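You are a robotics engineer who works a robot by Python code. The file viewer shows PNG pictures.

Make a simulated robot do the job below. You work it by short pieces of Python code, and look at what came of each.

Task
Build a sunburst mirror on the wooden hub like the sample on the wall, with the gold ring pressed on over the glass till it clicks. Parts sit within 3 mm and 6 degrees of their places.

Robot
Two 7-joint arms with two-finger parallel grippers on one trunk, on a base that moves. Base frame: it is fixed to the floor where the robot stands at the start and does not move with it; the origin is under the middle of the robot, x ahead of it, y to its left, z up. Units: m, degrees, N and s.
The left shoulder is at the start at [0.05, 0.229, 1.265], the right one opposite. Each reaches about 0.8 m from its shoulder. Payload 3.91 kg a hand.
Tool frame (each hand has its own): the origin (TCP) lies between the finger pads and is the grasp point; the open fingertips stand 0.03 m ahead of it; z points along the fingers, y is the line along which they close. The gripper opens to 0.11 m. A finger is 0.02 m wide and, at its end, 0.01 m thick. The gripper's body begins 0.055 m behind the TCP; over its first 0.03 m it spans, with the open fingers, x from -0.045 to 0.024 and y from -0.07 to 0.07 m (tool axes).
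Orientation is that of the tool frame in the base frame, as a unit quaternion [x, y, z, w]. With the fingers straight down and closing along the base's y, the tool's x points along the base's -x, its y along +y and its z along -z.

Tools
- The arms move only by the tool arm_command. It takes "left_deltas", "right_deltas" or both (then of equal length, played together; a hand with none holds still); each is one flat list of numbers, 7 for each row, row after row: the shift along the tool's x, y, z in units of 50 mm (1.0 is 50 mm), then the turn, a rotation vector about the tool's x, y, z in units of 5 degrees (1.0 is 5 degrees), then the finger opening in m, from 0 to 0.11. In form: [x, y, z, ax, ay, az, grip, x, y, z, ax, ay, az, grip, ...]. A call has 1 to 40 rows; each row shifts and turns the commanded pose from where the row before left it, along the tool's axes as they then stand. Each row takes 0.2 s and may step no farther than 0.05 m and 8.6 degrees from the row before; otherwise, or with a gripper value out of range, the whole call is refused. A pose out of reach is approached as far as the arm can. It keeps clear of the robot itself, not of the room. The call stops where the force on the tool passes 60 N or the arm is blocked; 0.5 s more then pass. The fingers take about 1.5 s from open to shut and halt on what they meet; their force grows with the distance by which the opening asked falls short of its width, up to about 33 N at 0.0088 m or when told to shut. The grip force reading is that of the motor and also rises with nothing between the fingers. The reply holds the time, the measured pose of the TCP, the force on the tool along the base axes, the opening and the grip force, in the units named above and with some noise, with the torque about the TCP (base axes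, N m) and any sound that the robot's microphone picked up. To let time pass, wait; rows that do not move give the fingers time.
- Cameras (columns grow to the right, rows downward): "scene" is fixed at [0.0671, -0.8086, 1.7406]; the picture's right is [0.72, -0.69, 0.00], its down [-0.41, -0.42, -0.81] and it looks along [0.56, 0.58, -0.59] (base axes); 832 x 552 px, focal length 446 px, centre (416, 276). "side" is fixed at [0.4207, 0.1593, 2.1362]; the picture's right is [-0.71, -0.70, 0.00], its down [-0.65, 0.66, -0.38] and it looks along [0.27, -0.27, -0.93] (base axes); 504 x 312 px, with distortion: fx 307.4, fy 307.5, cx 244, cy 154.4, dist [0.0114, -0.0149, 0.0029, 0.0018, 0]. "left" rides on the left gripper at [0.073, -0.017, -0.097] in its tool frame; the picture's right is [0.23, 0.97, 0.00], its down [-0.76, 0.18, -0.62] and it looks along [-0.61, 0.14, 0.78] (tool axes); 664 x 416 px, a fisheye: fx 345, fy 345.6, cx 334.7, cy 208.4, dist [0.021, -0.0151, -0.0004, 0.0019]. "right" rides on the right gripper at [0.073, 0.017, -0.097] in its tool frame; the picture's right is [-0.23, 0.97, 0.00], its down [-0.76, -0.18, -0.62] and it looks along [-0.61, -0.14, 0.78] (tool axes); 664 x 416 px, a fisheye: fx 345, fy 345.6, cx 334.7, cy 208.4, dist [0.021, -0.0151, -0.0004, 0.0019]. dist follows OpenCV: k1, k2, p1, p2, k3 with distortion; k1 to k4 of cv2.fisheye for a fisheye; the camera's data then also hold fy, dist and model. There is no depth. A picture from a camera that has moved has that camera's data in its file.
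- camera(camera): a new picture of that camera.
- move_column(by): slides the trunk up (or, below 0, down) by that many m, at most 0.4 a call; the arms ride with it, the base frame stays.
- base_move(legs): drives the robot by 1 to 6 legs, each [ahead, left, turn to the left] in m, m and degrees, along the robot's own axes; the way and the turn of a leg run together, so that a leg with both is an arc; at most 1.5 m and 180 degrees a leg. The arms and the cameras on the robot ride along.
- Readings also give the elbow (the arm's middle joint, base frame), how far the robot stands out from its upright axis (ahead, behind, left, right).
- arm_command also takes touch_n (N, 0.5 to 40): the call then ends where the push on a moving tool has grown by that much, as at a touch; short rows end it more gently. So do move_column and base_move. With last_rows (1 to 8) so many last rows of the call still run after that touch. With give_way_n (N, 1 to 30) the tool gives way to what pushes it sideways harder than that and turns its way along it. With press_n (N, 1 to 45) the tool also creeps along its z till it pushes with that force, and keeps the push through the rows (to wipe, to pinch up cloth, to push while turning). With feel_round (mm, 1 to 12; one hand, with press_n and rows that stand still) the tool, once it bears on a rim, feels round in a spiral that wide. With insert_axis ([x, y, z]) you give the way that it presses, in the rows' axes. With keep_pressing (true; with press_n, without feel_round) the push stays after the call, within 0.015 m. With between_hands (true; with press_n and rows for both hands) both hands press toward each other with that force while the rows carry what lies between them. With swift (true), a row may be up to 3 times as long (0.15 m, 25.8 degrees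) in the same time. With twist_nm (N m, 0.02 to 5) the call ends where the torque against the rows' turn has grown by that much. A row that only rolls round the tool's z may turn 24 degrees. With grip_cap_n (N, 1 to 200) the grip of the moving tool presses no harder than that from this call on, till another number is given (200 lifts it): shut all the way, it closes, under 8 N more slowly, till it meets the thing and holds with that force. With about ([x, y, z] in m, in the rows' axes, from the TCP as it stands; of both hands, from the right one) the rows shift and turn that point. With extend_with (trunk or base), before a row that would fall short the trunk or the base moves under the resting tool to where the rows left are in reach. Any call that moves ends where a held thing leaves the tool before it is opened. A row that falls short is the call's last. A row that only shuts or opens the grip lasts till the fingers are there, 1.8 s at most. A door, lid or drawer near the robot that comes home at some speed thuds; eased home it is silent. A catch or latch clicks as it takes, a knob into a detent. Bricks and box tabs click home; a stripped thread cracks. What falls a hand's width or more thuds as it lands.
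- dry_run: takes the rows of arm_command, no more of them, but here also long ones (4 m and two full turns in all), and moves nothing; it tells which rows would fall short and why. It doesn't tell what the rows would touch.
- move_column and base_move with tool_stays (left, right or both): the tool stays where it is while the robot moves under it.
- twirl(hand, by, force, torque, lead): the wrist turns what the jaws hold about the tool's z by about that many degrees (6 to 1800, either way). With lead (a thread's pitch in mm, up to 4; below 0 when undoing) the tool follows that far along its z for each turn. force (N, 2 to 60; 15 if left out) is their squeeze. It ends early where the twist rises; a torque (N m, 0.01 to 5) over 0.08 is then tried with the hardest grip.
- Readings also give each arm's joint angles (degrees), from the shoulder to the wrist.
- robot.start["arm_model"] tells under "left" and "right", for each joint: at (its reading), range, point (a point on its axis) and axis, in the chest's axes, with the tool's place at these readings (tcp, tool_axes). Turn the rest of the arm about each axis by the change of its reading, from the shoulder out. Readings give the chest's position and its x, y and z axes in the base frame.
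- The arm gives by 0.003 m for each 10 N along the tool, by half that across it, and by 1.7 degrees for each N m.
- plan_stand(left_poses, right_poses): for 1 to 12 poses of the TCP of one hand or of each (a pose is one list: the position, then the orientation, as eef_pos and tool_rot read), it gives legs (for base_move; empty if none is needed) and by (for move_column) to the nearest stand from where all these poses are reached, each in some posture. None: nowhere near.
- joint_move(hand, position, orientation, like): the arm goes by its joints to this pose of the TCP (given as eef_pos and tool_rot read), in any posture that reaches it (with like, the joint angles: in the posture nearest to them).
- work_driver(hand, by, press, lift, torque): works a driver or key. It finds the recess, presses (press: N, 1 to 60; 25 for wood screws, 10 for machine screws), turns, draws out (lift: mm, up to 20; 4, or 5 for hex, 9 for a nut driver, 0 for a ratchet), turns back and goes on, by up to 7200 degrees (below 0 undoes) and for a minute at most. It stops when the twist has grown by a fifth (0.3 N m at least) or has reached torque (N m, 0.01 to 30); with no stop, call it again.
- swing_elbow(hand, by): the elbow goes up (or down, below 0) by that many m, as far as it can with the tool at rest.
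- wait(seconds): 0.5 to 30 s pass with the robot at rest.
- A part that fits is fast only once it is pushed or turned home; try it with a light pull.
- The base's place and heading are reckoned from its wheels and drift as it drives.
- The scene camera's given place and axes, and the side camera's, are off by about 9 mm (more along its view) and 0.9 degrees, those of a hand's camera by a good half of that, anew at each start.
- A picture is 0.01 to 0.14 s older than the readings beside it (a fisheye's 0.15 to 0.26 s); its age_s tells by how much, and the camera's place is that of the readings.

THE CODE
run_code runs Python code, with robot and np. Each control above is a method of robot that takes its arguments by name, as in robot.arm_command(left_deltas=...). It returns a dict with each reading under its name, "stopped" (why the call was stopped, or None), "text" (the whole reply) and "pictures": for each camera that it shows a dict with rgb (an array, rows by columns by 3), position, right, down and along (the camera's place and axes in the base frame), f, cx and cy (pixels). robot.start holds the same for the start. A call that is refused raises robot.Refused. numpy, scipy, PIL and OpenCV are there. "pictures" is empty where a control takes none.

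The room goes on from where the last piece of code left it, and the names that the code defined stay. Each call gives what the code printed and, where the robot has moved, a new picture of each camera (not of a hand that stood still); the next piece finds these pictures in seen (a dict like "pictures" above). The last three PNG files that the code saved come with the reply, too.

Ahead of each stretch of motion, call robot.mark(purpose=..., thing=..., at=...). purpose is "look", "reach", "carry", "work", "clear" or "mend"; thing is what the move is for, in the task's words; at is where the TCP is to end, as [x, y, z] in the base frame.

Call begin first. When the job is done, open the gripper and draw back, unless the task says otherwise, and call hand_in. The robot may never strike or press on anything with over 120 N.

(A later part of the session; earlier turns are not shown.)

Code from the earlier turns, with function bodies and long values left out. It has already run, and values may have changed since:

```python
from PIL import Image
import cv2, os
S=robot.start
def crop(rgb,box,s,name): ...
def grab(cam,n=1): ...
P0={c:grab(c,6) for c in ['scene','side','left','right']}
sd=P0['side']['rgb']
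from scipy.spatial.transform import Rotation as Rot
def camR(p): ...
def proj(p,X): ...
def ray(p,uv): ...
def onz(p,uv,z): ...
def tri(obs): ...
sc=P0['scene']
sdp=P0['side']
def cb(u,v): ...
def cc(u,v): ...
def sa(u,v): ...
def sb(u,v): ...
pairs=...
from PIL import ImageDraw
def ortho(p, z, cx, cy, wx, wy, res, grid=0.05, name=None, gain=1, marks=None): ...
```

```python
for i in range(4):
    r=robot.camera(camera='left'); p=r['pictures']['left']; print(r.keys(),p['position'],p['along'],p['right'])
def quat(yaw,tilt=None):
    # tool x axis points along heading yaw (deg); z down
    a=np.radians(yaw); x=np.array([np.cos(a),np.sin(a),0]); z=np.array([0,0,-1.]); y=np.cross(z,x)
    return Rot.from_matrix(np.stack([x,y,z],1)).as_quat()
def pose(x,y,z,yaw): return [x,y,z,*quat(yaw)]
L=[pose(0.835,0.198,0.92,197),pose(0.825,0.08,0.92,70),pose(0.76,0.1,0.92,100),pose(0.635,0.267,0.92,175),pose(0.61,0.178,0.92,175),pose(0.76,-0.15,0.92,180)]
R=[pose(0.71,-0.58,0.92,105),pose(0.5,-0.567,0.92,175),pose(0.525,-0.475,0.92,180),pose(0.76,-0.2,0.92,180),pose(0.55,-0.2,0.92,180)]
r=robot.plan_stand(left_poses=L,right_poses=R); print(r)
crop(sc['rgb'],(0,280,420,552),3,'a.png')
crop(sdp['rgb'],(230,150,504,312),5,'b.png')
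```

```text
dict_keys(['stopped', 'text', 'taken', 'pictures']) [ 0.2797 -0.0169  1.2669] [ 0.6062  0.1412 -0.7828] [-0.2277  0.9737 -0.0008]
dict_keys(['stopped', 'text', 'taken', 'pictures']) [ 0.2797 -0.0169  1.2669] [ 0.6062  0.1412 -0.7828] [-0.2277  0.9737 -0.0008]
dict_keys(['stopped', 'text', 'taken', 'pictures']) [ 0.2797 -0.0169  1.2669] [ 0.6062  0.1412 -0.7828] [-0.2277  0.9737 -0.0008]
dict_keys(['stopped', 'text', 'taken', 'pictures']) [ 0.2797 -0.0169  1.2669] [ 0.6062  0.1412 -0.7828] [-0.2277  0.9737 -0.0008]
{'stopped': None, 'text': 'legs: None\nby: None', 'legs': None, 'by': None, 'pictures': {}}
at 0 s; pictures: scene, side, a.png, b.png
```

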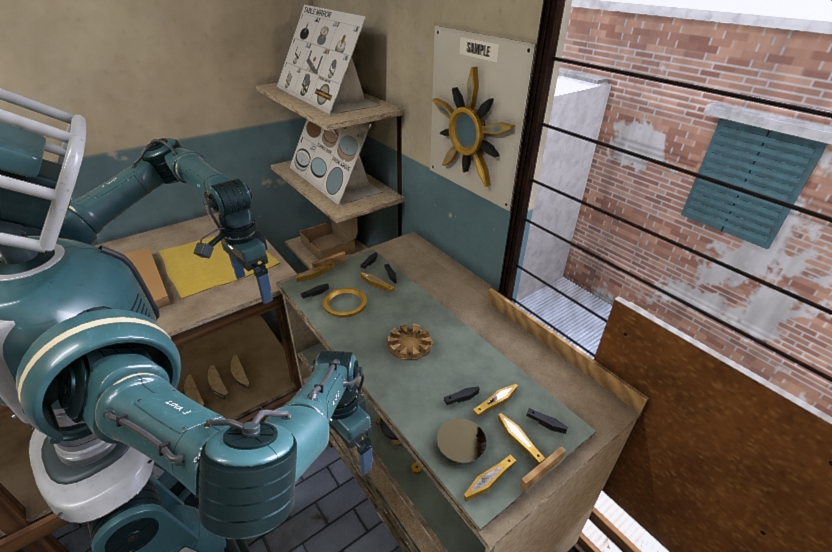

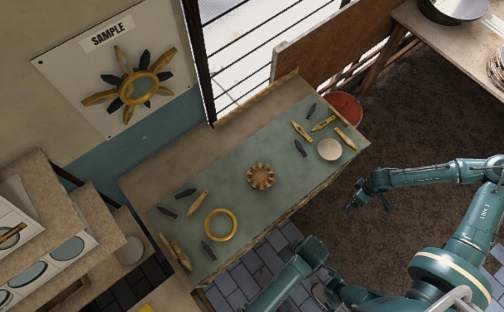

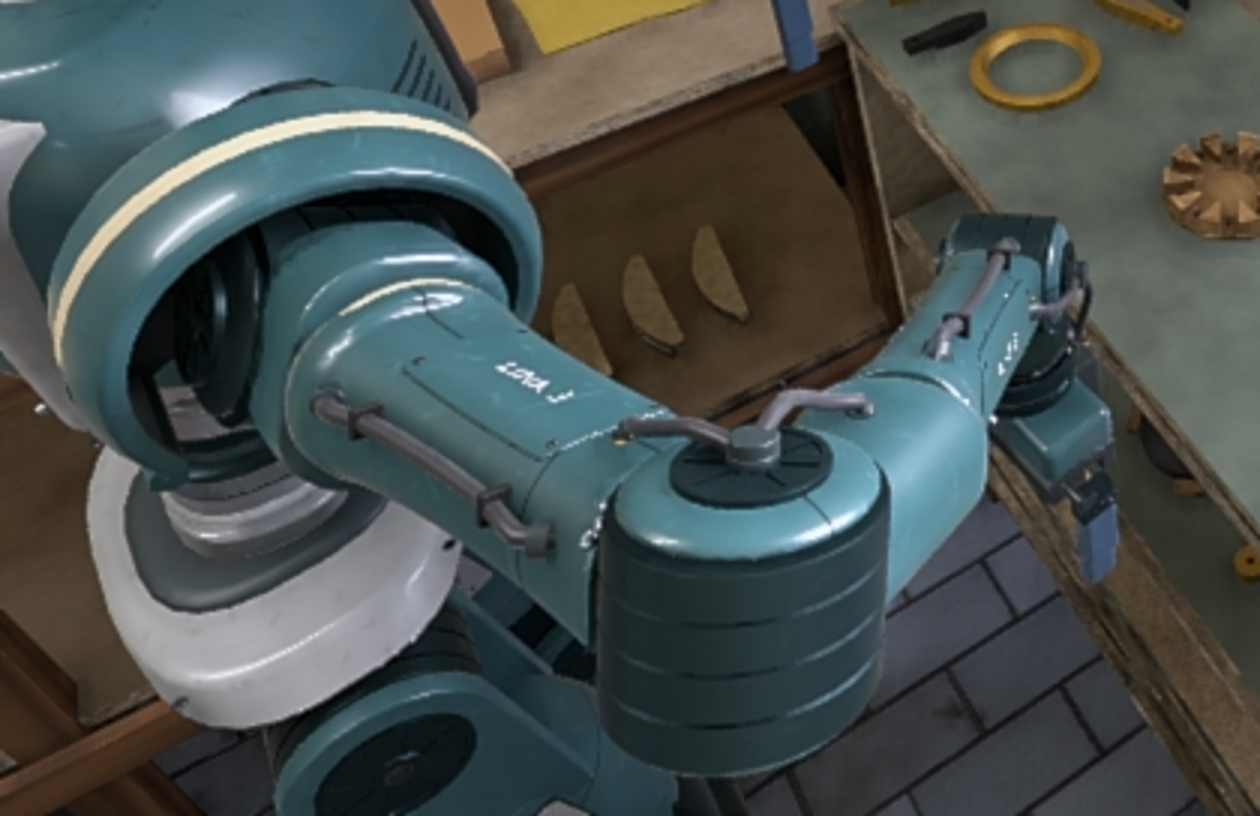

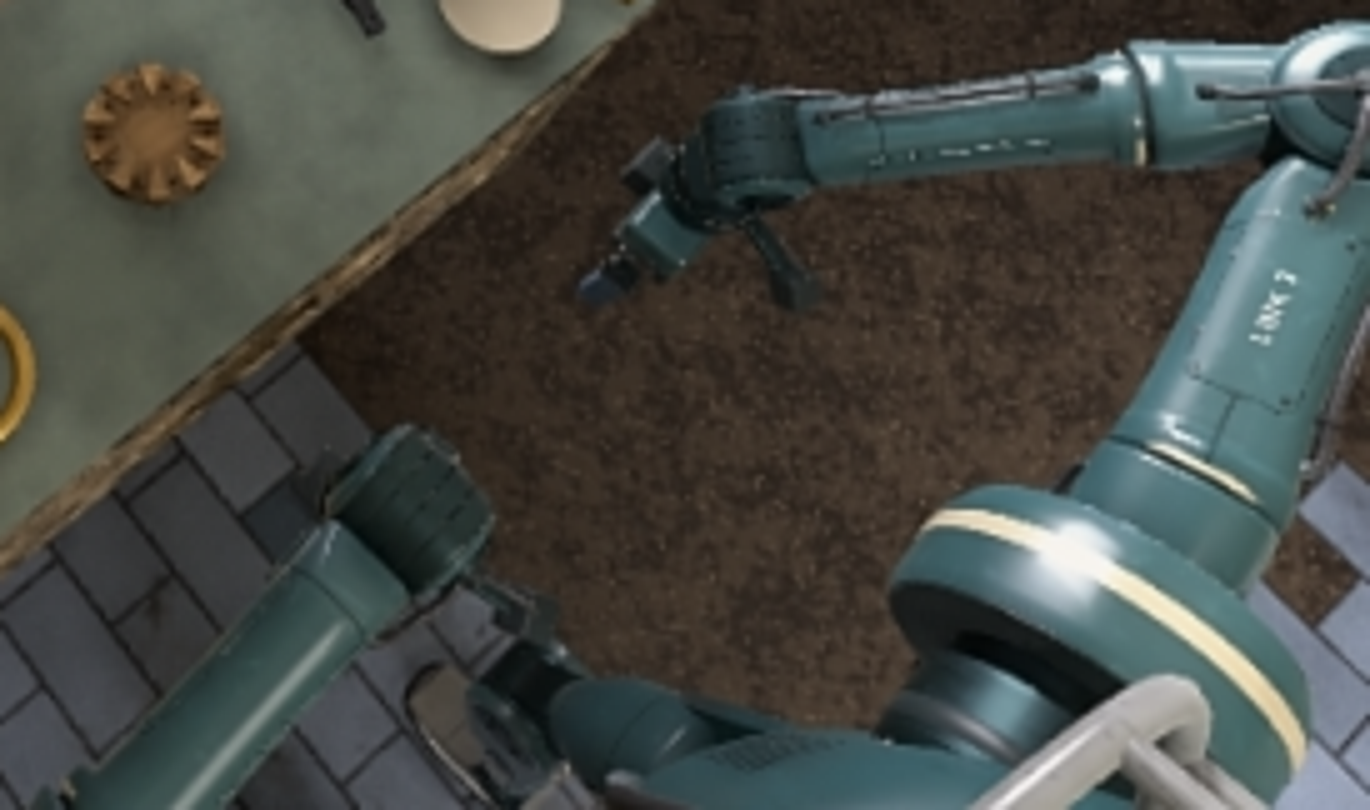

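```python
import time
for i,p in enumerate(L):
    t=time.time(); r=robot.plan_stand(left_poses=[p]); print('L',i,r['legs'],r['by'],round(time.time()-t,1))
for i,p in enumerate(R):
    r=robot.plan_stand(right_poses=[p]); print('R',i,r['legs'],r['by'])
r=robot.plan_stand(left_poses=L); print('Lall',r['text'])
r=robot.plan_stand(right_poses=R); print('Rall',r['text'])
r=robot.plan_stand(left_poses=L[2:],right_poses=R); print('most',r['text'])
```

```text
L 0 [[0.15, 0.075, 0.0], [0.0, 0.0, -60.0]] 0.0 0.3
L 1 [[0.15, 0.0, 0.0], [0.0, 0.0, -60.0]] 0.0 0.3
L 2 [[0.15, 0.0, 0.0], [0.0, 0.0, -30.0]] 0.0 0.4
L 3 [[0.15, 0.0, 0.0]] 0.0 0.4
L 4 [[0.075, 0.0, 0.0]] -0.1 0.3
L 5 [[0.15, -0.15, 0.0], [0.0, 0.0, -30.0]] -0.1 0.5
R 0 [[0.15, -0.225, 0.0], [0.0, 0.0, 15.0]] -0.1
R 1 [[0.075, -0.075, 0.0]] 0.0
R 2 [[0.075, -0.075, 0.0]] 0.0
R 3 [[0.15, 0.0, 0.0], [0.0, 0.0, 30.0]] 0.0
R 4 [[0.075, 0.0, 0.0]] 0.0
Lall legs: [[0.15, 0.0, 0.0], [0.0, 0.0, -60.0]]
by: -0.1
Rall legs: [[0.15, -0.15, 0.0], [0.0, 0.0, 30.0]]
by: -0.1
most legs: None
by: None
at 0 s; pictures: scene, side
```

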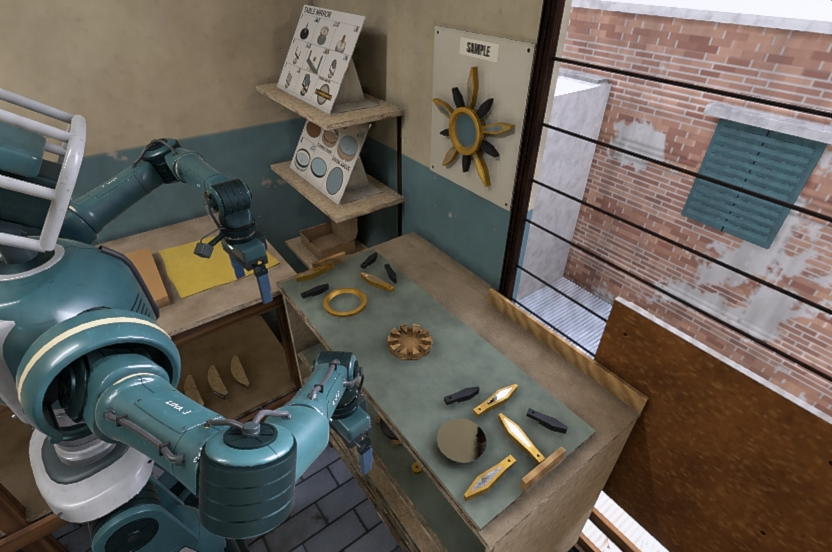

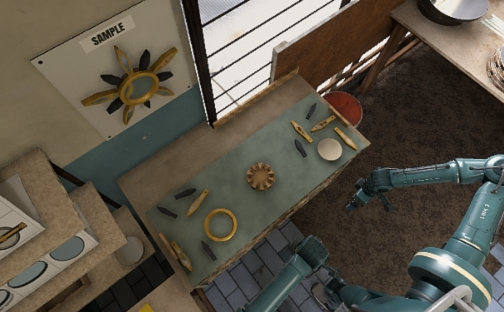

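```python
sc=grab('scene',12); sdp=grab('side',12)
def hcat(ims,name):
    W=sum(i.width for i in ims); H=max(i.height for i in ims); o=Image.new('RGB',(W,H)); x=0
    for i in ims: o.paste(i,(x,0)); x+=i.width
    o.save(name); return o
hcat([ortho(p,0.915,0.65,-0.178,0.18,0.18,0.00025,grid=0.02,gain=1.3) for p in (sc,sdp)],'a.png')
crop(sc['rgb'],(380,315,440,370),16,'b.png')
crop(sc['rgb'],(425,405,505,475),12,'c.png')
```

```text
at 0 s; pictures: a.png, b.png, c.png
```

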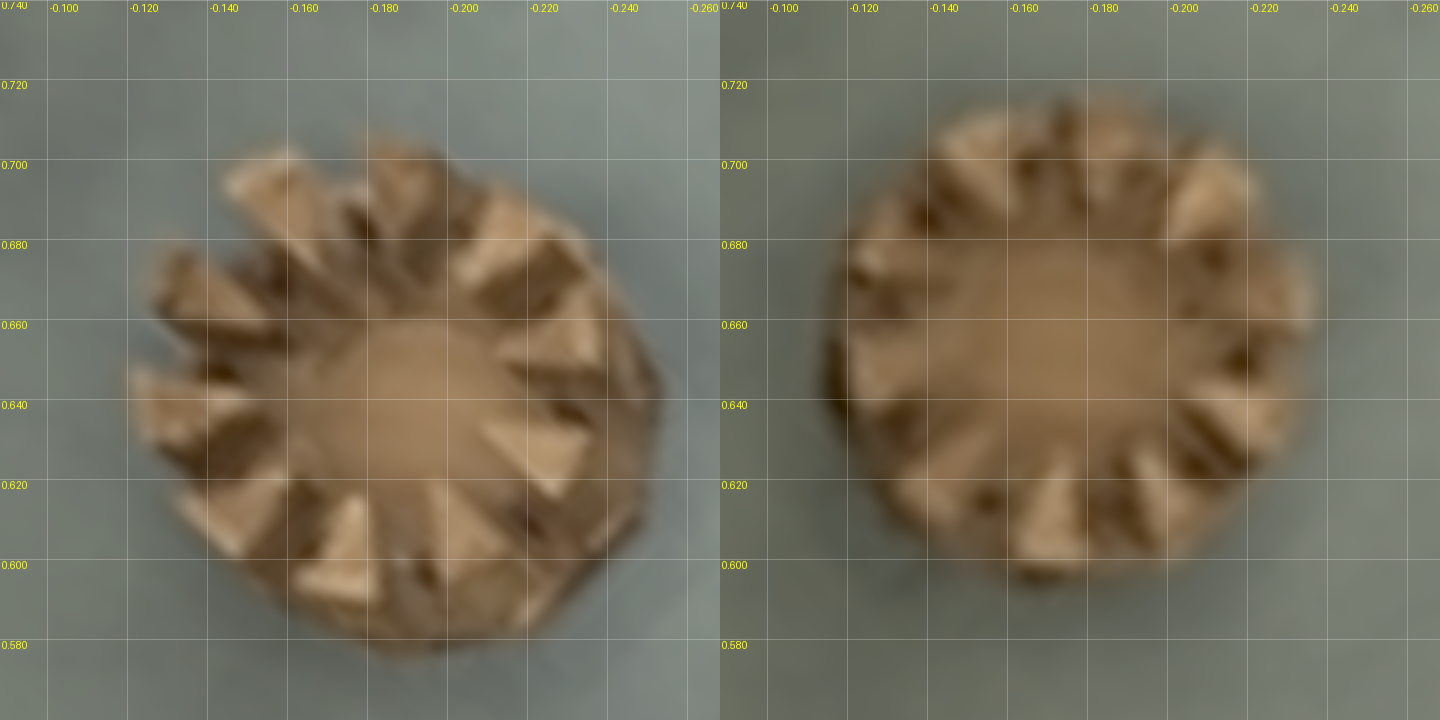

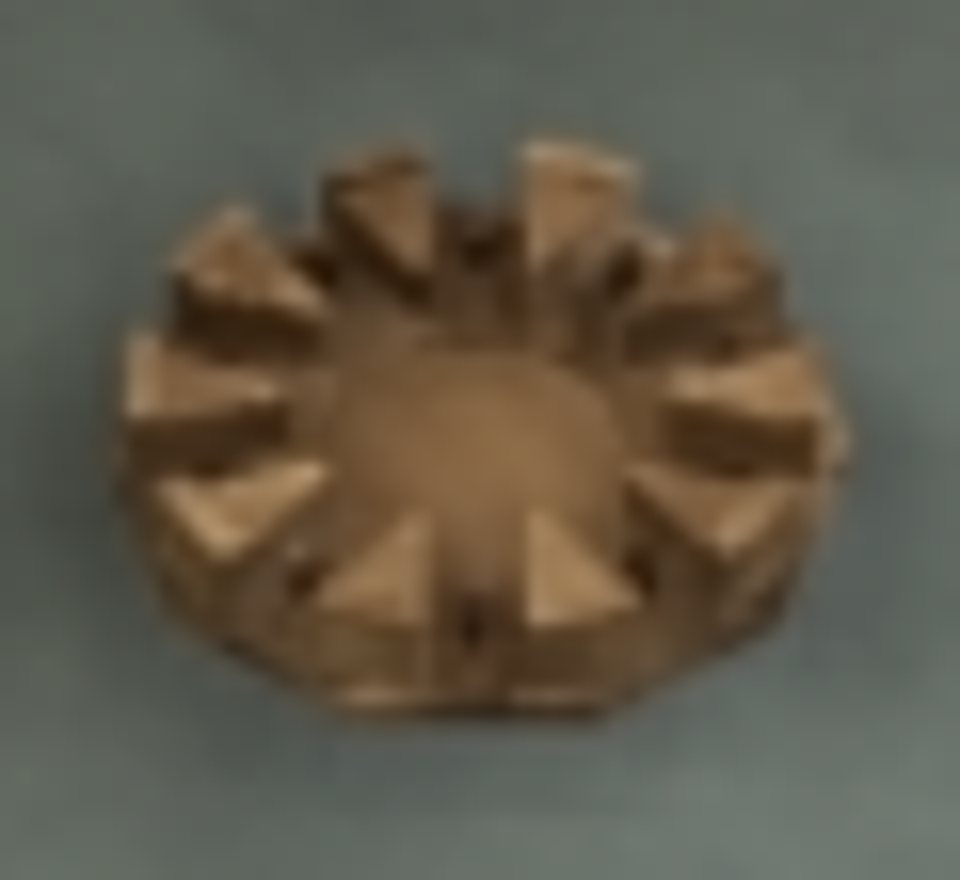

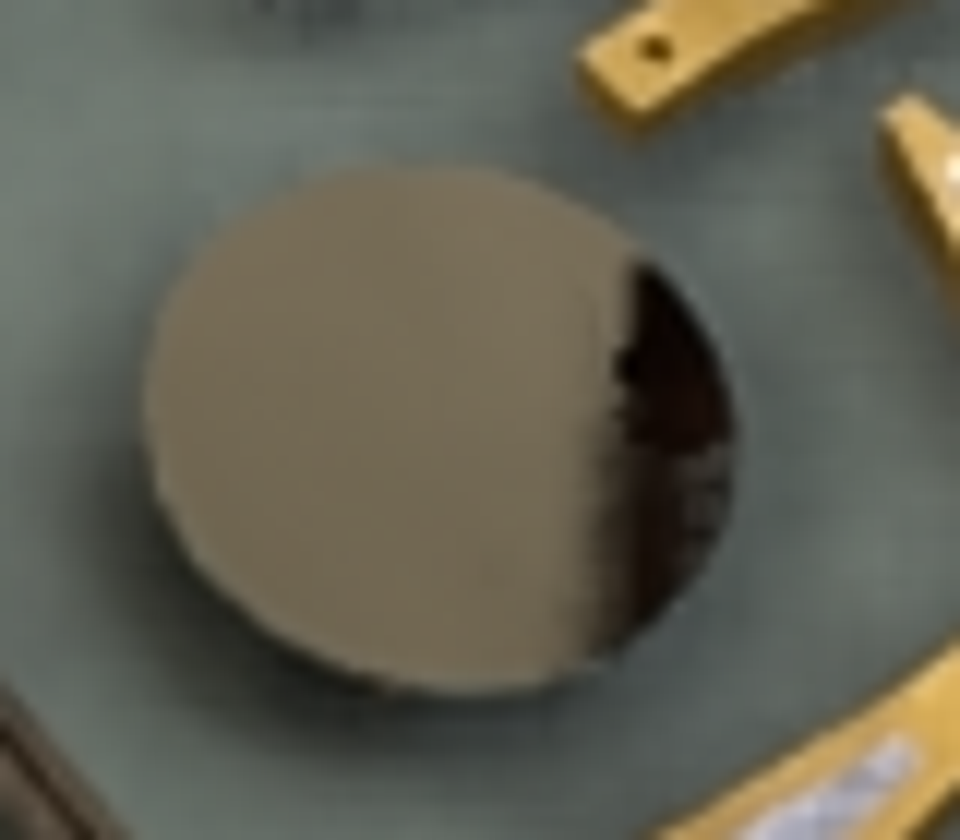

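```python
AM=S['arm_model']
def fk(h,q,full=False):
    m=AM[h]; R=np.eye(3); t=np.zeros(3); pts=[]; ax=[]
    for i in range(7):
        a=np.array(m['axis'][i]); a=a/np.linalg.norm(a); p=np.array(m['point'][i])
        pts.append(R@p+t); ax.append(R@a)
        Ri=cv2.Rodrigues(a*np.radians(q[i]-m['at'][i]))[0]
        t=R@(p-Ri@p)+t; R=R@Ri
    P=R@np.array(m['tcp'])+t; Q=R@np.array(m['tool_axes']).T
    return (P,Q,np.array(pts),np.array(ax)) if full else (P,Q)
def ik(h,P,Q,q0,it=60,center=0.05):
    q=np.array(q0,float); rg=np.array(AM[h]['range']); mid=rg.mean(1); half=(rg[:,1]-rg[:,0])/2
    for k in range(it):
        p,R,pts,ax=fk(h,q,True)
        e=np.r_[P-p,0.3*cv2.Rodrigues(Q@R.T)[0].ravel()]
        J=np.vstack([np.cross(ax,p-pts).T,0.3*ax.T])
        Ji=J.T@np.linalg.inv(J@J.T+1e-4*np.eye(6))
        g=-center*((q-mid)/half)**5*(k<it-10)
        dq=Ji@e+(np.eye(7)-Ji@J)@g
        dq=np.degrees(dq); dq*=min(1,15/(np.abs(dq).max()+1e-9))
        q=np.clip(q+dq,rg[:,0],rg[:,1])
    return q,np.linalg.norm(e)
def Rz(a): return Rot.from_euler('z',a,degrees=True).as_matrix()
def Rdown(yaw): return Rot.from_quat(quat(yaw)).as_matrix()
def tochest(stand,P,Q):
    x,y,hd,z=stand; return Rz(-hd)@(np.array(P)-[x,y,z]),Rz(-hd)@Q
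q=np.array(AM['left']['at']); 
for e in (2,10,20,30,40,50,60,90,120,144):
    q[3]=e; _,_,pts,_=fk('left',q,True); print(e,np.linalg.norm(pts[5]-pts[1]).round(3),end='; ')
print()
# rays: hole xy, heading root->tip
RAYS={'B1':(0.562,0.18,-5),'B2':(0.79,0.184,18),'B3':(0.836,0.12,-110),'G1':(0.768,0.032,98),'G2':(0.705,0.258,174),
'B4':(0.59,-0.381,-21),'B5':(0.695,-0.535,-75),'G3':(0.615,-0.452,-7),'G4':(0.613,-0.608,80),'G5':(0.56,-0.573,174)}
GD={'B':0.04,'G':0.065}
hub=np.array([0.652,-0.178])
def u2(a): return np.array([np.cos(np.radians(a)),np.sin(np.radians(a))])
def report(h,stand,names):
    sh=Rz(stand[2])@np.array([0.05,0.229 if h=='left' else -0.229,0])+[stand[0],stand[1],stand[3]]
    print('shoulder',sh)
    items=[(n,np.array(RAYS[n][:2])+GD[n[0]]*u2(RAYS[n][2]),RAYS[n][2]) for n in names]+[(f's{a}',hub+0.105*u2(a),a) for a in range(7,360,36)]
    for n,xy,a in items:
        P,Q=tochest(stand,[*xy,0.92],Rdown(180+stand[2]))
        q,e=ik(h,P,Q,AM[h]['at'],100)
        print(n,a,'dist',np.linalg.norm(np.r_[xy,1.11]-sh).round(3),q.round(0),round(e,4), 'elbow z',(fk(h,q,True)[2][3][2]+stand[3]).round(2))
report('left',(0.16,-0.02,-45,1.2),['B1','B2','B3','G1','G2'])
report('right',(0.15,-0.17,25,1.2),['B4','B5','G3','G4','G5'])
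```

```text
2 0.611; 10 0.611; 20 0.608; 30 0.6; 40 0.587; 50 0.57; 60 0.548; 90 0.46; 120 0.34; 144 0.227; 
shoulder [0.3573 0.1066 1.2   ]
B1 -5 dist 0.27 [  53.  121.  -89.  135. -100.   55. -163.] 0.0 elbow z 1.29
B2 18 dist 0.488 [  80.   95.  -98.   82.  -87.   73. -172.] 0.1117 elbow z 1.2
B3 -110 dist 0.474 [  76.   83.  -90.   86.  -91.   75. -172.] 0.0278 elbow z 1.19
G1 98 dist 0.412 [  73.   93.  -90.  103.  -93.   73. -169.] 0.0 elbow z 1.2
G2 174 dist 0.337 [  60.  127.  -97.  121.  -89.   54. -172.] 0.0836 elbow z 1.29
s7 7 dist 0.491 [  83.   50.  -96.   81.  -93.   78. -149.] 0.0 elbow z 1.17
s43 43 dist 0.438 [  82.   62.  -95.   96.  -95.   78. -145.] 0.0 elbow z 1.17
s79 79 dist 0.374 [  80.   69.  -95.  112.  -99.   78. -136.] 0.0 elbow z 1.18
s115 115 dist 0.327 [  79.   67.  -96.  123. -102.   79. -123.] 0.0 elbow z 1.17
s151 151 dist 0.322 [  82.   56.  -99.  124. -103.   79. -111.] 0.0 elbow z 1.17
s187 187 dist 0.364 [  84.   43. -101.  114. -100.   78. -108.] 0.0 elbow z 1.17
s223 223 dist 0.427 [  85.   35. -100.   99.  -96.   78. -115.] 0.0 elbow z 1.17
s259 259 dist 0.484 [  85.   31.  -99.   83.  -93.   78. -127.] 0.0 elbow z 1.17
s295 295 dist 0.517 [  84.   32.  -97.   72.  -92.   79. -139.] 0.0 elbow z 1.17
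s331 331 dist 0.52 [  84.   39.  -96.   71.  -91.   79. -147.] 0.0 elbow z 1.17
shoulder [ 0.2921 -0.3564  1.2   ]
B4 -21 dist 0.349 [-30. 105.   3. 118.  89. -60.  32.] 0.0 elbow z 1.26
B5 -75 dist 0.475 [  3.  98. -29.  85. 101. -65.  -9.] 0.0 elbow z 1.23
G3 -7 dist 0.411 [-25.  99.   1. 103.  93. -65.  14.] 0.0 elbow z 1.24
G4 80 dist 0.392 [ 15. 111. -52. 108. 102. -51.   1.] 0.0 elbow z 1.3
G5 174 dist 0.306 [ 22. 128. -78. 128.  97. -31.  -0.] 0.0 elbow z 1.36
s7 7 dist 0.51 [-66. 147.  38.  76. 122. -55.  30.] 0.0743 elbow z 1.29
s43 43 dist 0.511 [-66. 147.  44.  77. 117. -57.  39.] 0.1209 elbow z 1.3
s79 79 dist 0.481 [-66. 147.  49.  87. 110. -57.  53.] 0.1264 elbow z 1.3
s115 115 dist 0.427 [-66. 147.  50. 101. 103. -56.  67.] 0.098 elbow z 1.3
s151 151 dist 0.364 [-66. 147.  47. 115.  95. -54.  77.] 0.0412 elbow z 1.3
s187 187 dist 0.318 [-62. 143.  37. 125.  90. -49.  78.] 0.0 elbow z 1.31
s223 223 dist 0.316 [-55. 134.  27. 125.  91. -48.  66.] 0.0 elbow z 1.31
s259 259 dist 0.36 [-53. 130.  23. 115.  98. -48.  49.] 0.0 elbow z 1.31
s295 295 dist 0.422 [-60. 134.  28. 100. 109. -50.  36.] 0.0 elbow z 1.3
s331 331 dist 0.478 [-66. 144.  32.  85. 119. -52.  28.] 0.0056 elbow z 1.29
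at 0 s; pictures: none, as the robot has not moved
```

```python
robot.mark(purpose='reach',thing='black ray',at=[0.45,-0.25,1.17])
r=robot.base_move(legs=[[0.165,0.0,-35]])
print(r['text']); print(r['pictures'].keys())
LAST=r
```

```text
time_s: 2.2
left_eef_pos: [0.4453, -0.2515, 1.1685]
left_tool_rot: [0.303, 0.953, 0.0, -0.001]
left_wrist_force: [-0.4, 0.9, 0.7]
left_torque: [-0.04, -0.03, -0.06]
left_gripper_width: 0.1099
left_finger_force: 0.0
left_joint angles: [105.6, 17.0, -88.3, 108.1, -73.9, 91.3, -88.5]
left_elbow: [0.6089, -0.0007, 1.3474]
right_eef_pos: [0.2128, -0.5265, 1.001]
right_tool_rot: [0.303, 0.953, 0.001, 0.0]
right_wrist_force: [0.1, 0.3, -0.7]
right_torque: [-0.02, 0.02, 0.0]
right_gripper_width: 0.1099
right_finger_force: 0.1
right_joint angles: [-32.0, 106.5, 8.4, 126.8, 86.7, -61.9, 43.4]
right_elbow: [-0.0533, -0.5473, 1.331]
trunk travel left (down, up): [-0.485, 0.018]
robot x, y, heading: [0.1565, -0.0505, -35.3]
stands out: [0.409, 0.295, 0.351, 0.596]
chest position: [0.1582, -0.0476, 1.2655]
chest axes: [[0.8161, -0.5779, 0.0005], [0.5779, 0.8161, -0.0002], [-0.0003, 0.0005, 1.0]]
dict_keys([])
at 2 s; pictures: scene, right, left, side
```

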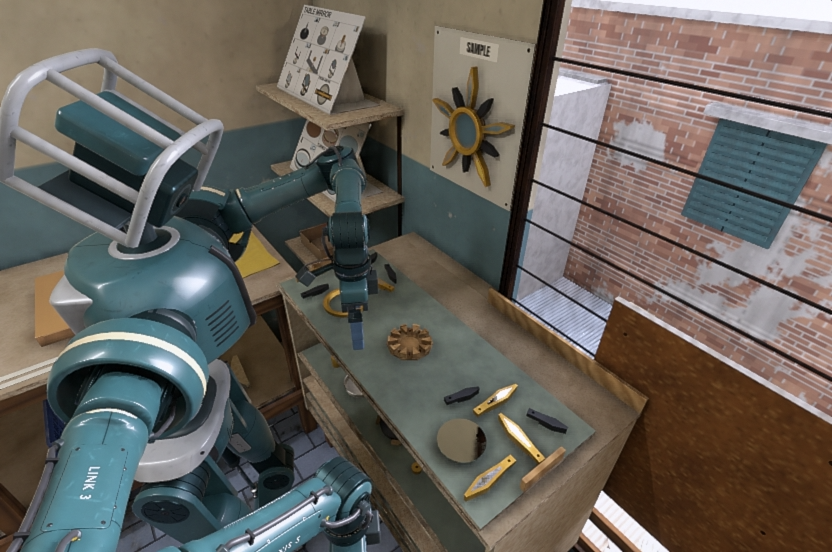

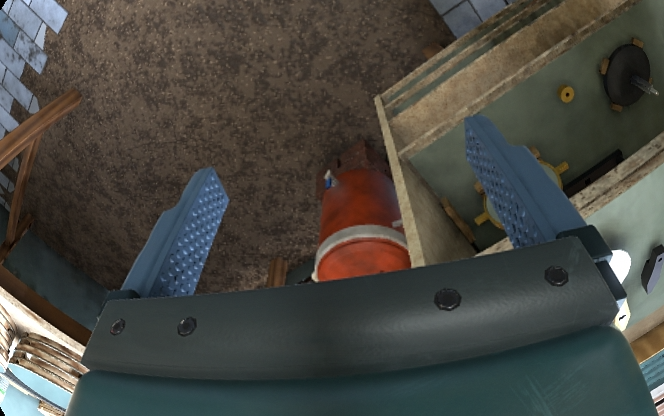

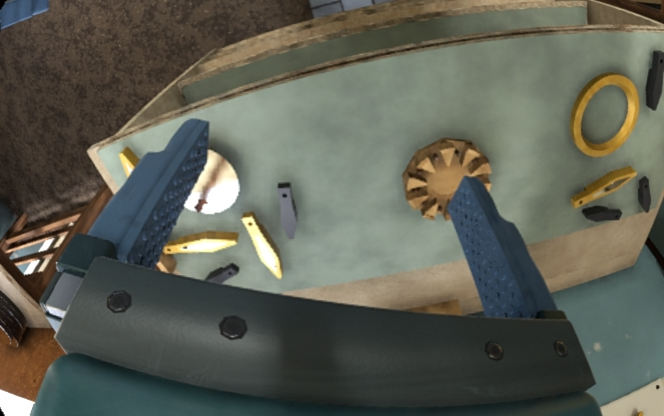

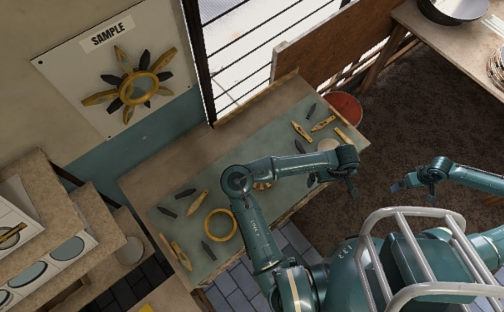

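```python
from scipy.interpolate import PchipInterpolator
def mount(h):
    s=1 if h=='left' else -1
    rt=np.array([s*0.2272,0.9738,0]); rt/=np.linalg.norm(rt)
    al=np.array([-0.6060,s*0.1414,0.7828]); al-=rt*(al@rt); al/=np.linalg.norm(al)
    return np.array([0.073,-s*0.017,-0.097]),np.array([rt,np.cross(al,rt),al])
def tcp_of(h,p):
    t,M=mount(h); U,_,Vt=np.linalg.svd(camR(p).T@M); R=U@Vt
    return p['position']-R@t,R
def yaw_of(R): return np.degrees(np.arctan2(R[1,0],R[0,0]))
def now(h): return tcp_of(h,robot.camera(camera=h)['pictures'][h])
VIEWS={}
GRIP={'left':0.11,'right':0.11}
def snap(h,name,n=4):
    p=grab(h,n); p.pop('r'); p['h']=h; p['P'],p['R']=tcp_of(h,p); p['grip']=LAST.get(h+'_gripper_width',GRIP[h]); VIEWS[name]=p
    print(name,'tcp',p['P'],'yaw',round(yaw_of(p['R']),2),'z',p['R'][:,2]); return p
def rows_from(P,R,poses,grips):
    rows=[]
    for (P1,R1),g in zip(poses,grips):
        rows+=[*(R.T@(P1-P)/0.05),*(np.degrees(Rot.from_matrix(R.T@R1).as_rotvec())/5),float(np.clip(g,0,0.11))]
        P,R=P1,R1
    return [float(x) for x in rows]
def bez(pts,n=400):
    # polyline with rounded corners
    pts=[np.array(p,float) for p in pts]
    if len(pts)==2: return np.linspace(pts[0],pts[1],n)
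    out=[pts[0]]
    for i in range(1,len(pts)-1):
        a,b,c=pts[i-1:i+2]; la=np.linalg.norm((b-a)[:3]); lc=np.linalg.norm((c-b)[:3])
        d=0.06
        s=b+(a-b)*min(0.5,d/max(la,1e-6)); e=b+(c-b)*min(0.5,d/max(lc,1e-6))
        out+=list(np.linspace(out[-1],s,50)[1:])
        for t in np.linspace(0,1,40)[1:]: out.append((1-t)**2*s+2*t*(1-t)*b+t*t*e)
    out+=list(np.linspace(out[-1],pts[-1],50)[1:])
    return np.array(out)
def plan(h,wps,grip=None,v=0.04,w=7.5,start=None,tilt=None):
    # wps: (x,y,z,yaw); yaw unwrapped step by step, None keeps it
    P,R=start if start is not None else now(h); y0=yaw_of(R)
    pts=[np.r_[P,y0]]
    for wp in wps:
        yp=pts[-1][3]; y=yp if wp[3] is None else yp+(wp[3]-yp+180)%360-180
        pts.append(np.r_[wp[:3],y])
    C=bez(pts); d=np.diff(C,axis=0)
    s=np.r_[0,np.cumsum(np.maximum(np.linalg.norm(d[:,:3],axis=1)/v,np.abs(d[:,3])/w)+1e-9)]
    T=s[-1]; n=1
    while True:
        k=np.arange(n)+.5; pr=np.minimum(1,np.minimum(k+.2,n-k+.2)/2.0)
        if pr.sum()>=T: break
        n+=1
    ss=np.cumsum(pr)/pr.sum()*T
    Q=np.stack([np.interp(ss,s,C[:,i]) for i in range(4)],1)
    e0=Rot.from_matrix(Rdown(y0).T@R).as_rotvec(); e1=np.zeros(3) if tilt is None else np.radians(tilt)
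    poses=[(q[:3],Rdown(q[3])@Rot.from_rotvec(e0+(e1-e0)*f).as_matrix()) for q,f in zip(Q,ss/T)]
    g=GRIP[h] if grip is None else grip
    return rows_from(P,R,poses,[g]*n),poses[-1]
LOG=[]
def show(h,r):
    keys=['eef_pos','wrist_force','torque','gripper_width','finger_force','joint angles']
    print('t',r['time_s'],'stopped',r['stopped'],{k:r.get(h+'_'+k) for k in keys},'chest',r.get('chest position'))
    known=('time_s','left_','right_','trunk travel','robot x','stands out','chest')
    for l in r['text'].split('\n'):
        if not l.startswith(known) or 'mean' in l: print('   >',l)
def cmd(h,rows,**kw):
    global LAST
    r=robot.arm_command(**{h+'_deltas':rows},**kw); GRIP[h]=rows[-1]; LAST=r; LOG.append({k:v for k,v in r.items() if k!='pictures'}); show(h,r); return r
def go(h,wps,grip=None,v=0.04,w=7.5,tilt=None,hold=0,**kw):
    rows,end=plan(h,wps,grip,v,w,tilt=tilt)
    rows+=[0,0,0,0,0,0,rows[-1]]*hold
    r=cmd(h,rows,**kw); P,R=now(h)
    print('   rows',len(rows)//7,'err mm',((P-end[0])*1000).round(1),'rot',np.degrees(Rot.from_matrix(R@end[1].T).as_rotvec()).round(2)); return r
def dry(h,wps,**kw):
    rows,end=plan(h,wps,v=0.08,w=15,**kw); r=robot.dry_run(**{h+'_deltas':rows}); print(len(rows)//7,r['text']); return r
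snap('left','L0')
r=dry('left',[(0.60,-0.15,1.0,160),(0.60,0.18,0.98,175),(0.60,0.18,0.92,175)])
print(r.keys())
```

```text
L0 tcp [ 0.4451 -0.253   1.1708] yaw 144.78 z [ 0.0026 -0.0018 -1.    ]
10 every row is in reach
dict_keys(['stopped', 'text', 'every row is in reach', 'pictures'])
at 2 s; pictures: scene, side
```

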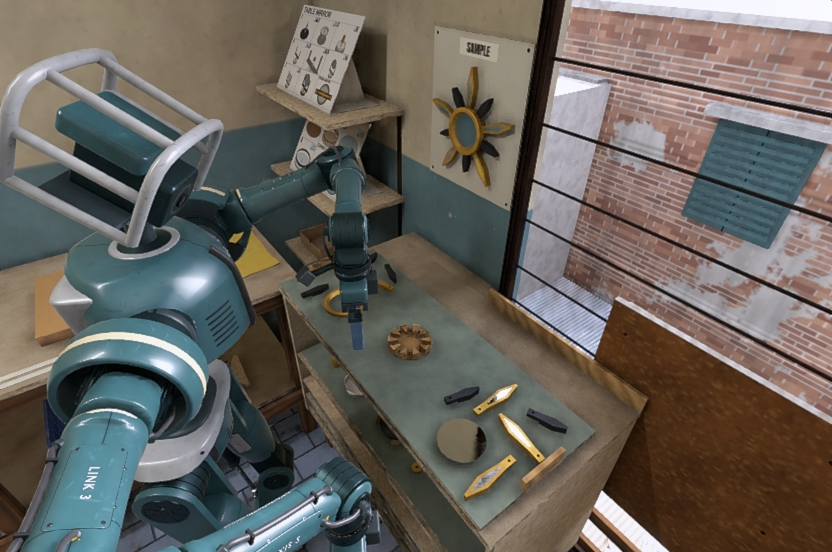

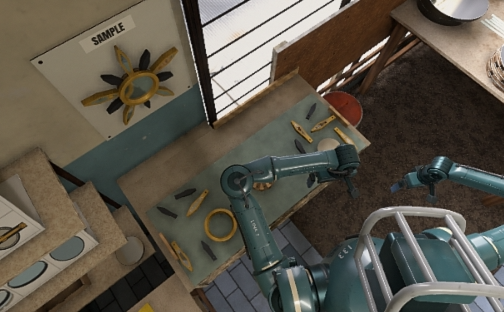

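```python
print(now('left')[0], now('right'))
robot.mark(purpose='reach',thing='black ray',at=[0.60,0.18,0.92])
r=go('left',[(0.615,-0.155,0.995,160)])
for k,p in r['pictures'].items(): print(k,p['position'])
p=snap('left','L1')
crop(p['rgb'],(180,40,500,300),4,'a.png')
```

```text
[ 0.4451 -0.253   1.1708] (array([ 0.2132, -0.5265,  1.0003]), array([[-0.8166,  0.5772,  0.0018],
       [ 0.5772,  0.8166, -0.0009],
       [-0.002 ,  0.0004, -1.    ]]))
t 4.4 stopped None {'eef_pos': [0.619, -0.1587, 0.9935], 'wrist_force': [-0.2, 0.3, -0.1], 'torque': [-0.01, 0.0, -0.01], 'gripper_width': 0.1099, 'finger_force': 0.0, 'joint angles': [88.7, 43.4, -103.3, 105.6, -94.6, 76.5, -101.9]} chest [0.1578, -0.0497, 1.2648]
   > left joints allow a turn about the tool's z of: [70.0, -270.0]
   rows 9 err mm [ 4.2 -3.1 -0.6] rot [-0.09  0.09 -0.02]
L1 tcp [ 0.6192 -0.1581  0.9944] yaw 159.98 z [-0.0015 -0.0016 -1.    ]
at 4 s; pictures: scene, left, side, a.png
```

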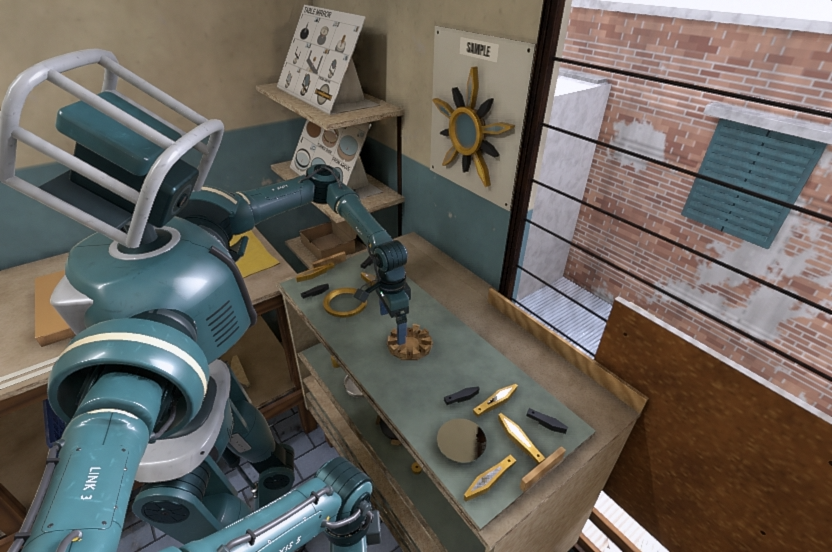

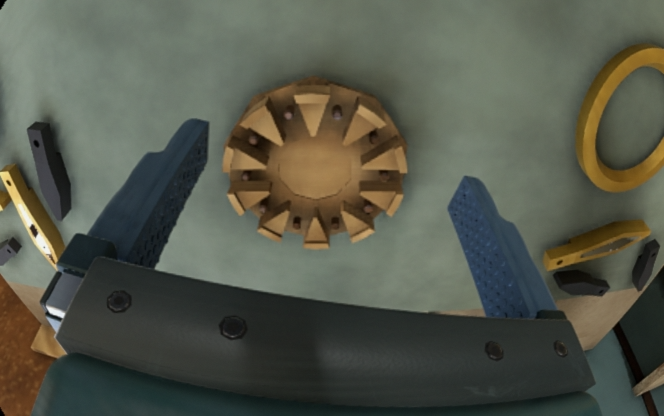

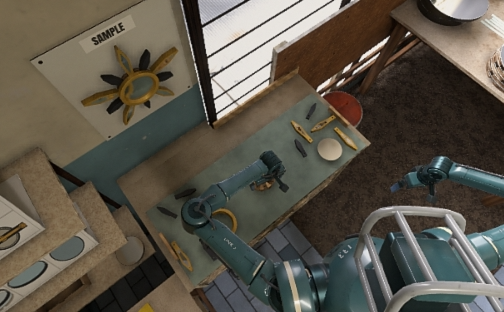

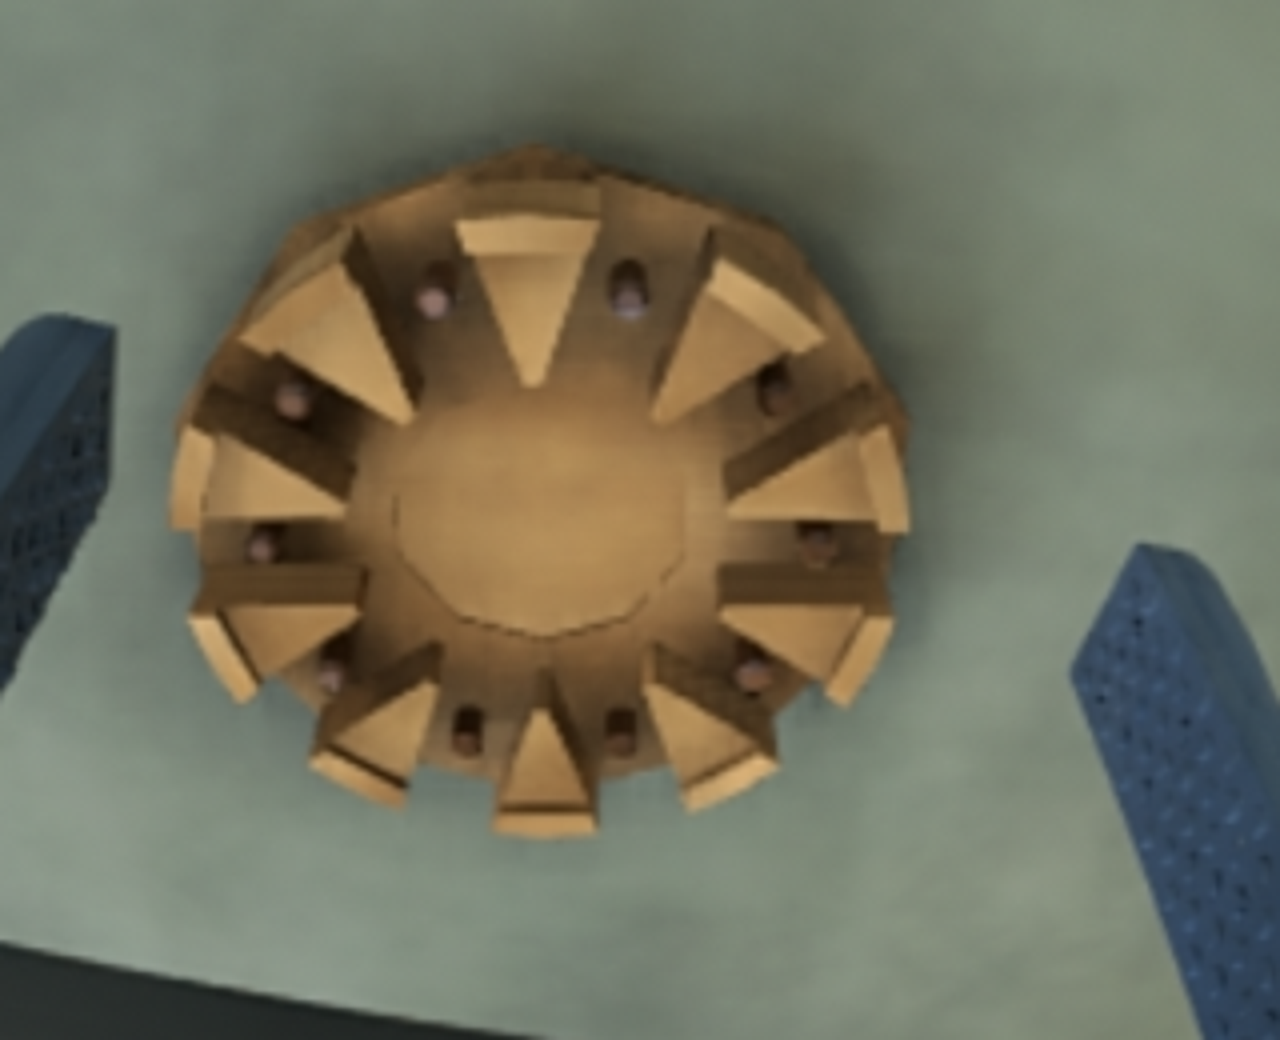

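```python
r=go('left',[(0.598,0.178,0.975,175)],grip=0.045)
p=snap('left','L2')
crop(p['rgb'],(130,0,600,320),3,'a.png')
```

```text
t 7.0 stopped None {'eef_pos': [0.5942, 0.1818, 0.9758], 'wrist_force': [0.1, 0.1, -0.4], 'torque': [-0.03, 0.01, -0.03], 'gripper_width': 0.0446, 'finger_force': 0.1, 'joint angles': [86.2, 111.9, -109.8, 130.7, -104.5, 71.7, -129.0]} chest [0.1577, -0.0497, 1.2647]
   > left joints allow a turn about the tool's z of: [40.0, -300.0]
   rows 11 err mm [-3.6  2.   1.3] rot [-0.09  0.09 -0.2 ]
L2 tcp [0.5944 0.18   0.9763] yaw 174.8 z [-0.0016 -0.0015 -1.    ]
at 7 s; pictures: scene, left, side, a.png
```

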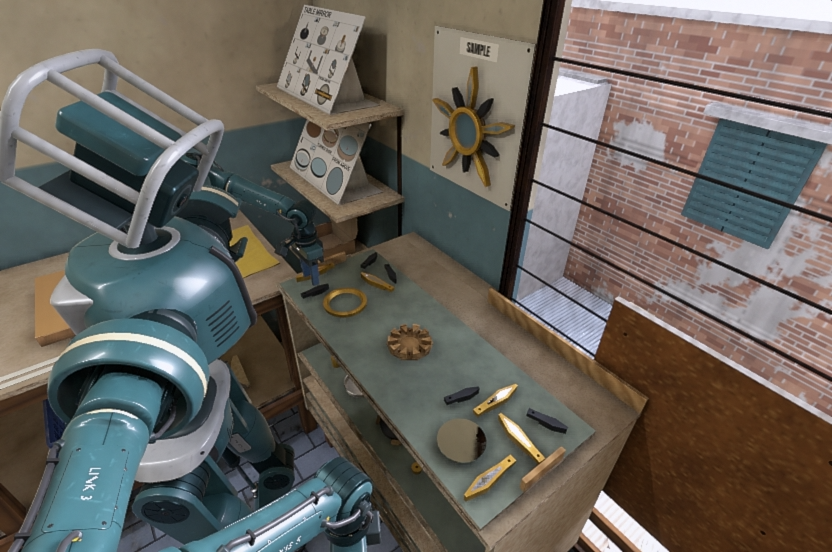

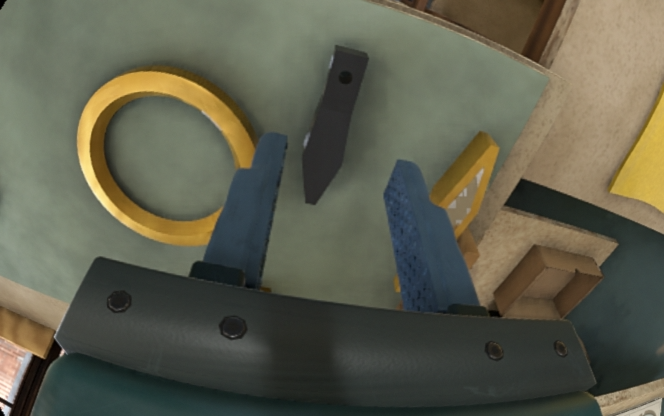

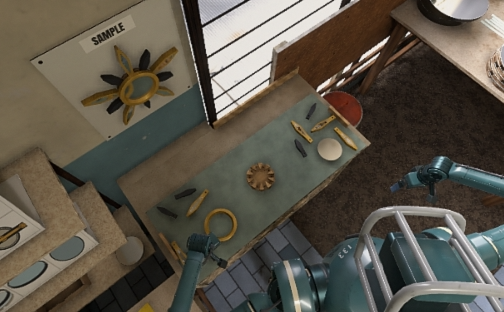

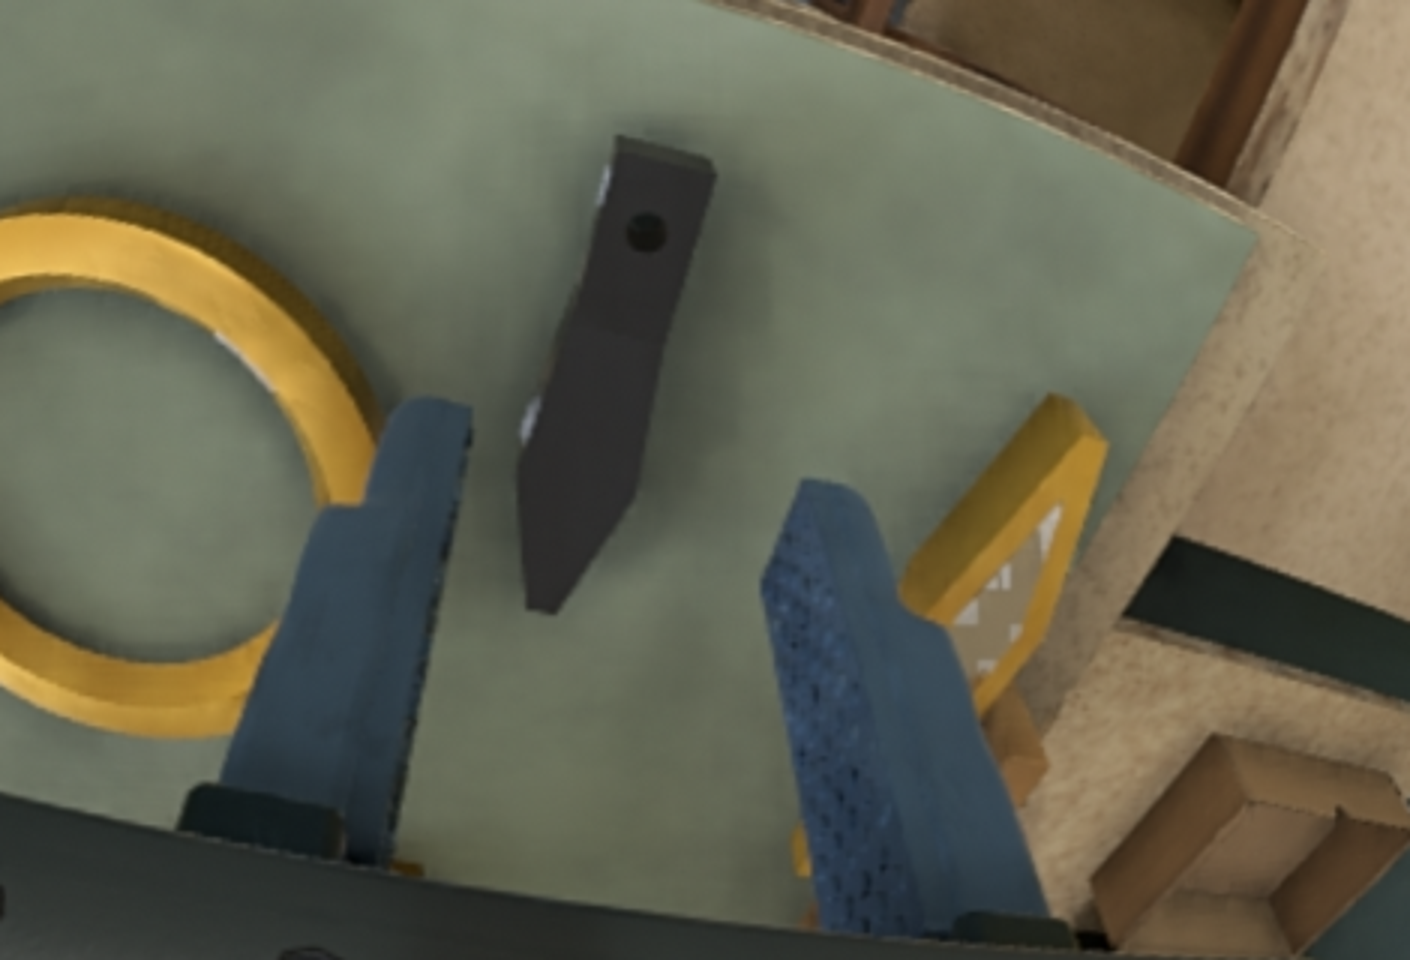

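```python
print(now('left')[0], tcp_of('left',seen['left'])[0])
def fkw(h,r):
    P,Q=fk(h,r[h+'_joint angles']); C=np.array(r['chest axes']).T
    return C@P+r['chest position'],C@Q
for r in LOG:
    P,Q=fkw('left',r); print(P,yaw_of(Q),r['left_eef_pos'],r['chest axes'],r['robot x, y, heading'],r['right_eef_pos'])
    P,Q=fk('left',r['left_joint angles']); print('   nominal chest',Rz(-35.3)@P+[0.1578,-0.0495,1.265])
P,Q=fk('left',[105.6, 17.0, -88.3, 108.1, -73.9, 91.3, -88.5]); print(Rz(-35.3)@P+[0.1578,-0.0495,1.265])
def zoom(p,box,s,gain=1.0,pts=None,lines=None,step=10):
    im=p['rgb'] if isinstance(p,dict) else p
    im=(255*(im/255.)**(1/gain)).astype(np.uint8)
    I=Image.fromarray(im).crop(box); I=I.resize((int(I.width*s),int(I.height*s)),Image.BICUBIC); d=ImageDraw.Draw(I,'RGBA')
    f=lambda q:((q[0]-box[0]+.5)*s-.5,(q[1]-box[1]+.5)*s-.5)
    if step:
        for u in range(-(-box[0]//step)*step,box[2],step): x=f((u,0))[0]; d.line([(x,0),(x,6)],fill=(255,255,0)); d.text((x+2,6),str(u),fill=(255,255,0))
        for v in range(-(-box[1]//step)*step,box[3],step): y=f((0,v))[1]; d.line([(0,y),(6,y)],fill=(255,255,0)); d.text((7,y-4),str(v),fill=(255,255,0))
    if pts is not None:
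        for q in np.reshape(pts,(-1,2)): x,y=f(q); d.ellipse([x-1.2,y-1.2,x+1.2,y+1.2],fill=(255,0,0))
    if lines is not None:
        for l in lines: d.line([f(q) for q in l],fill=(0,255,255,200))
    return I
hcat([zoom(VIEWS['L1'],(180,110,230,180),10,1.5),zoom(VIEWS['L1'],(435,165,495,235),10,1.5)],'a.png')
hcat([zoom(VIEWS['L2'],(250,120,300,190),10,1.5),zoom(VIEWS['L2'],(370,150,430,220),10,1.5)],'b.png')
```

```text
[0.5944 0.18   0.9763] [0.5944 0.18   0.9763]
[ 0.618  -0.1589  0.9936] 159.95167408017306 [0.619, -0.1587, 0.9935] [[0.8159, -0.5782, 0.0], [0.5782, 0.8159, 0.0], [0.0, 0.0, 1.0]] [0.1568, -0.0507, -35.3] [0.2118, -0.5265, 0.9992]
   nominal chest [ 0.618  -0.1586  0.9938]
[0.5938 0.1811 0.9748] 174.7781675006601 [0.5942, 0.1818, 0.9758] [[0.8159, -0.5782, 0.0001], [0.5782, 0.8159, 0.0], [-0.0001, 0.0, 1.0]] [0.1568, -0.0507, -35.3] [0.2117, -0.5265, 0.9992]
   nominal chest [0.5937 0.1815 0.975 ]
[ 0.4458 -0.2528  1.1689]
at 7 s; pictures: a.png, b.png
```

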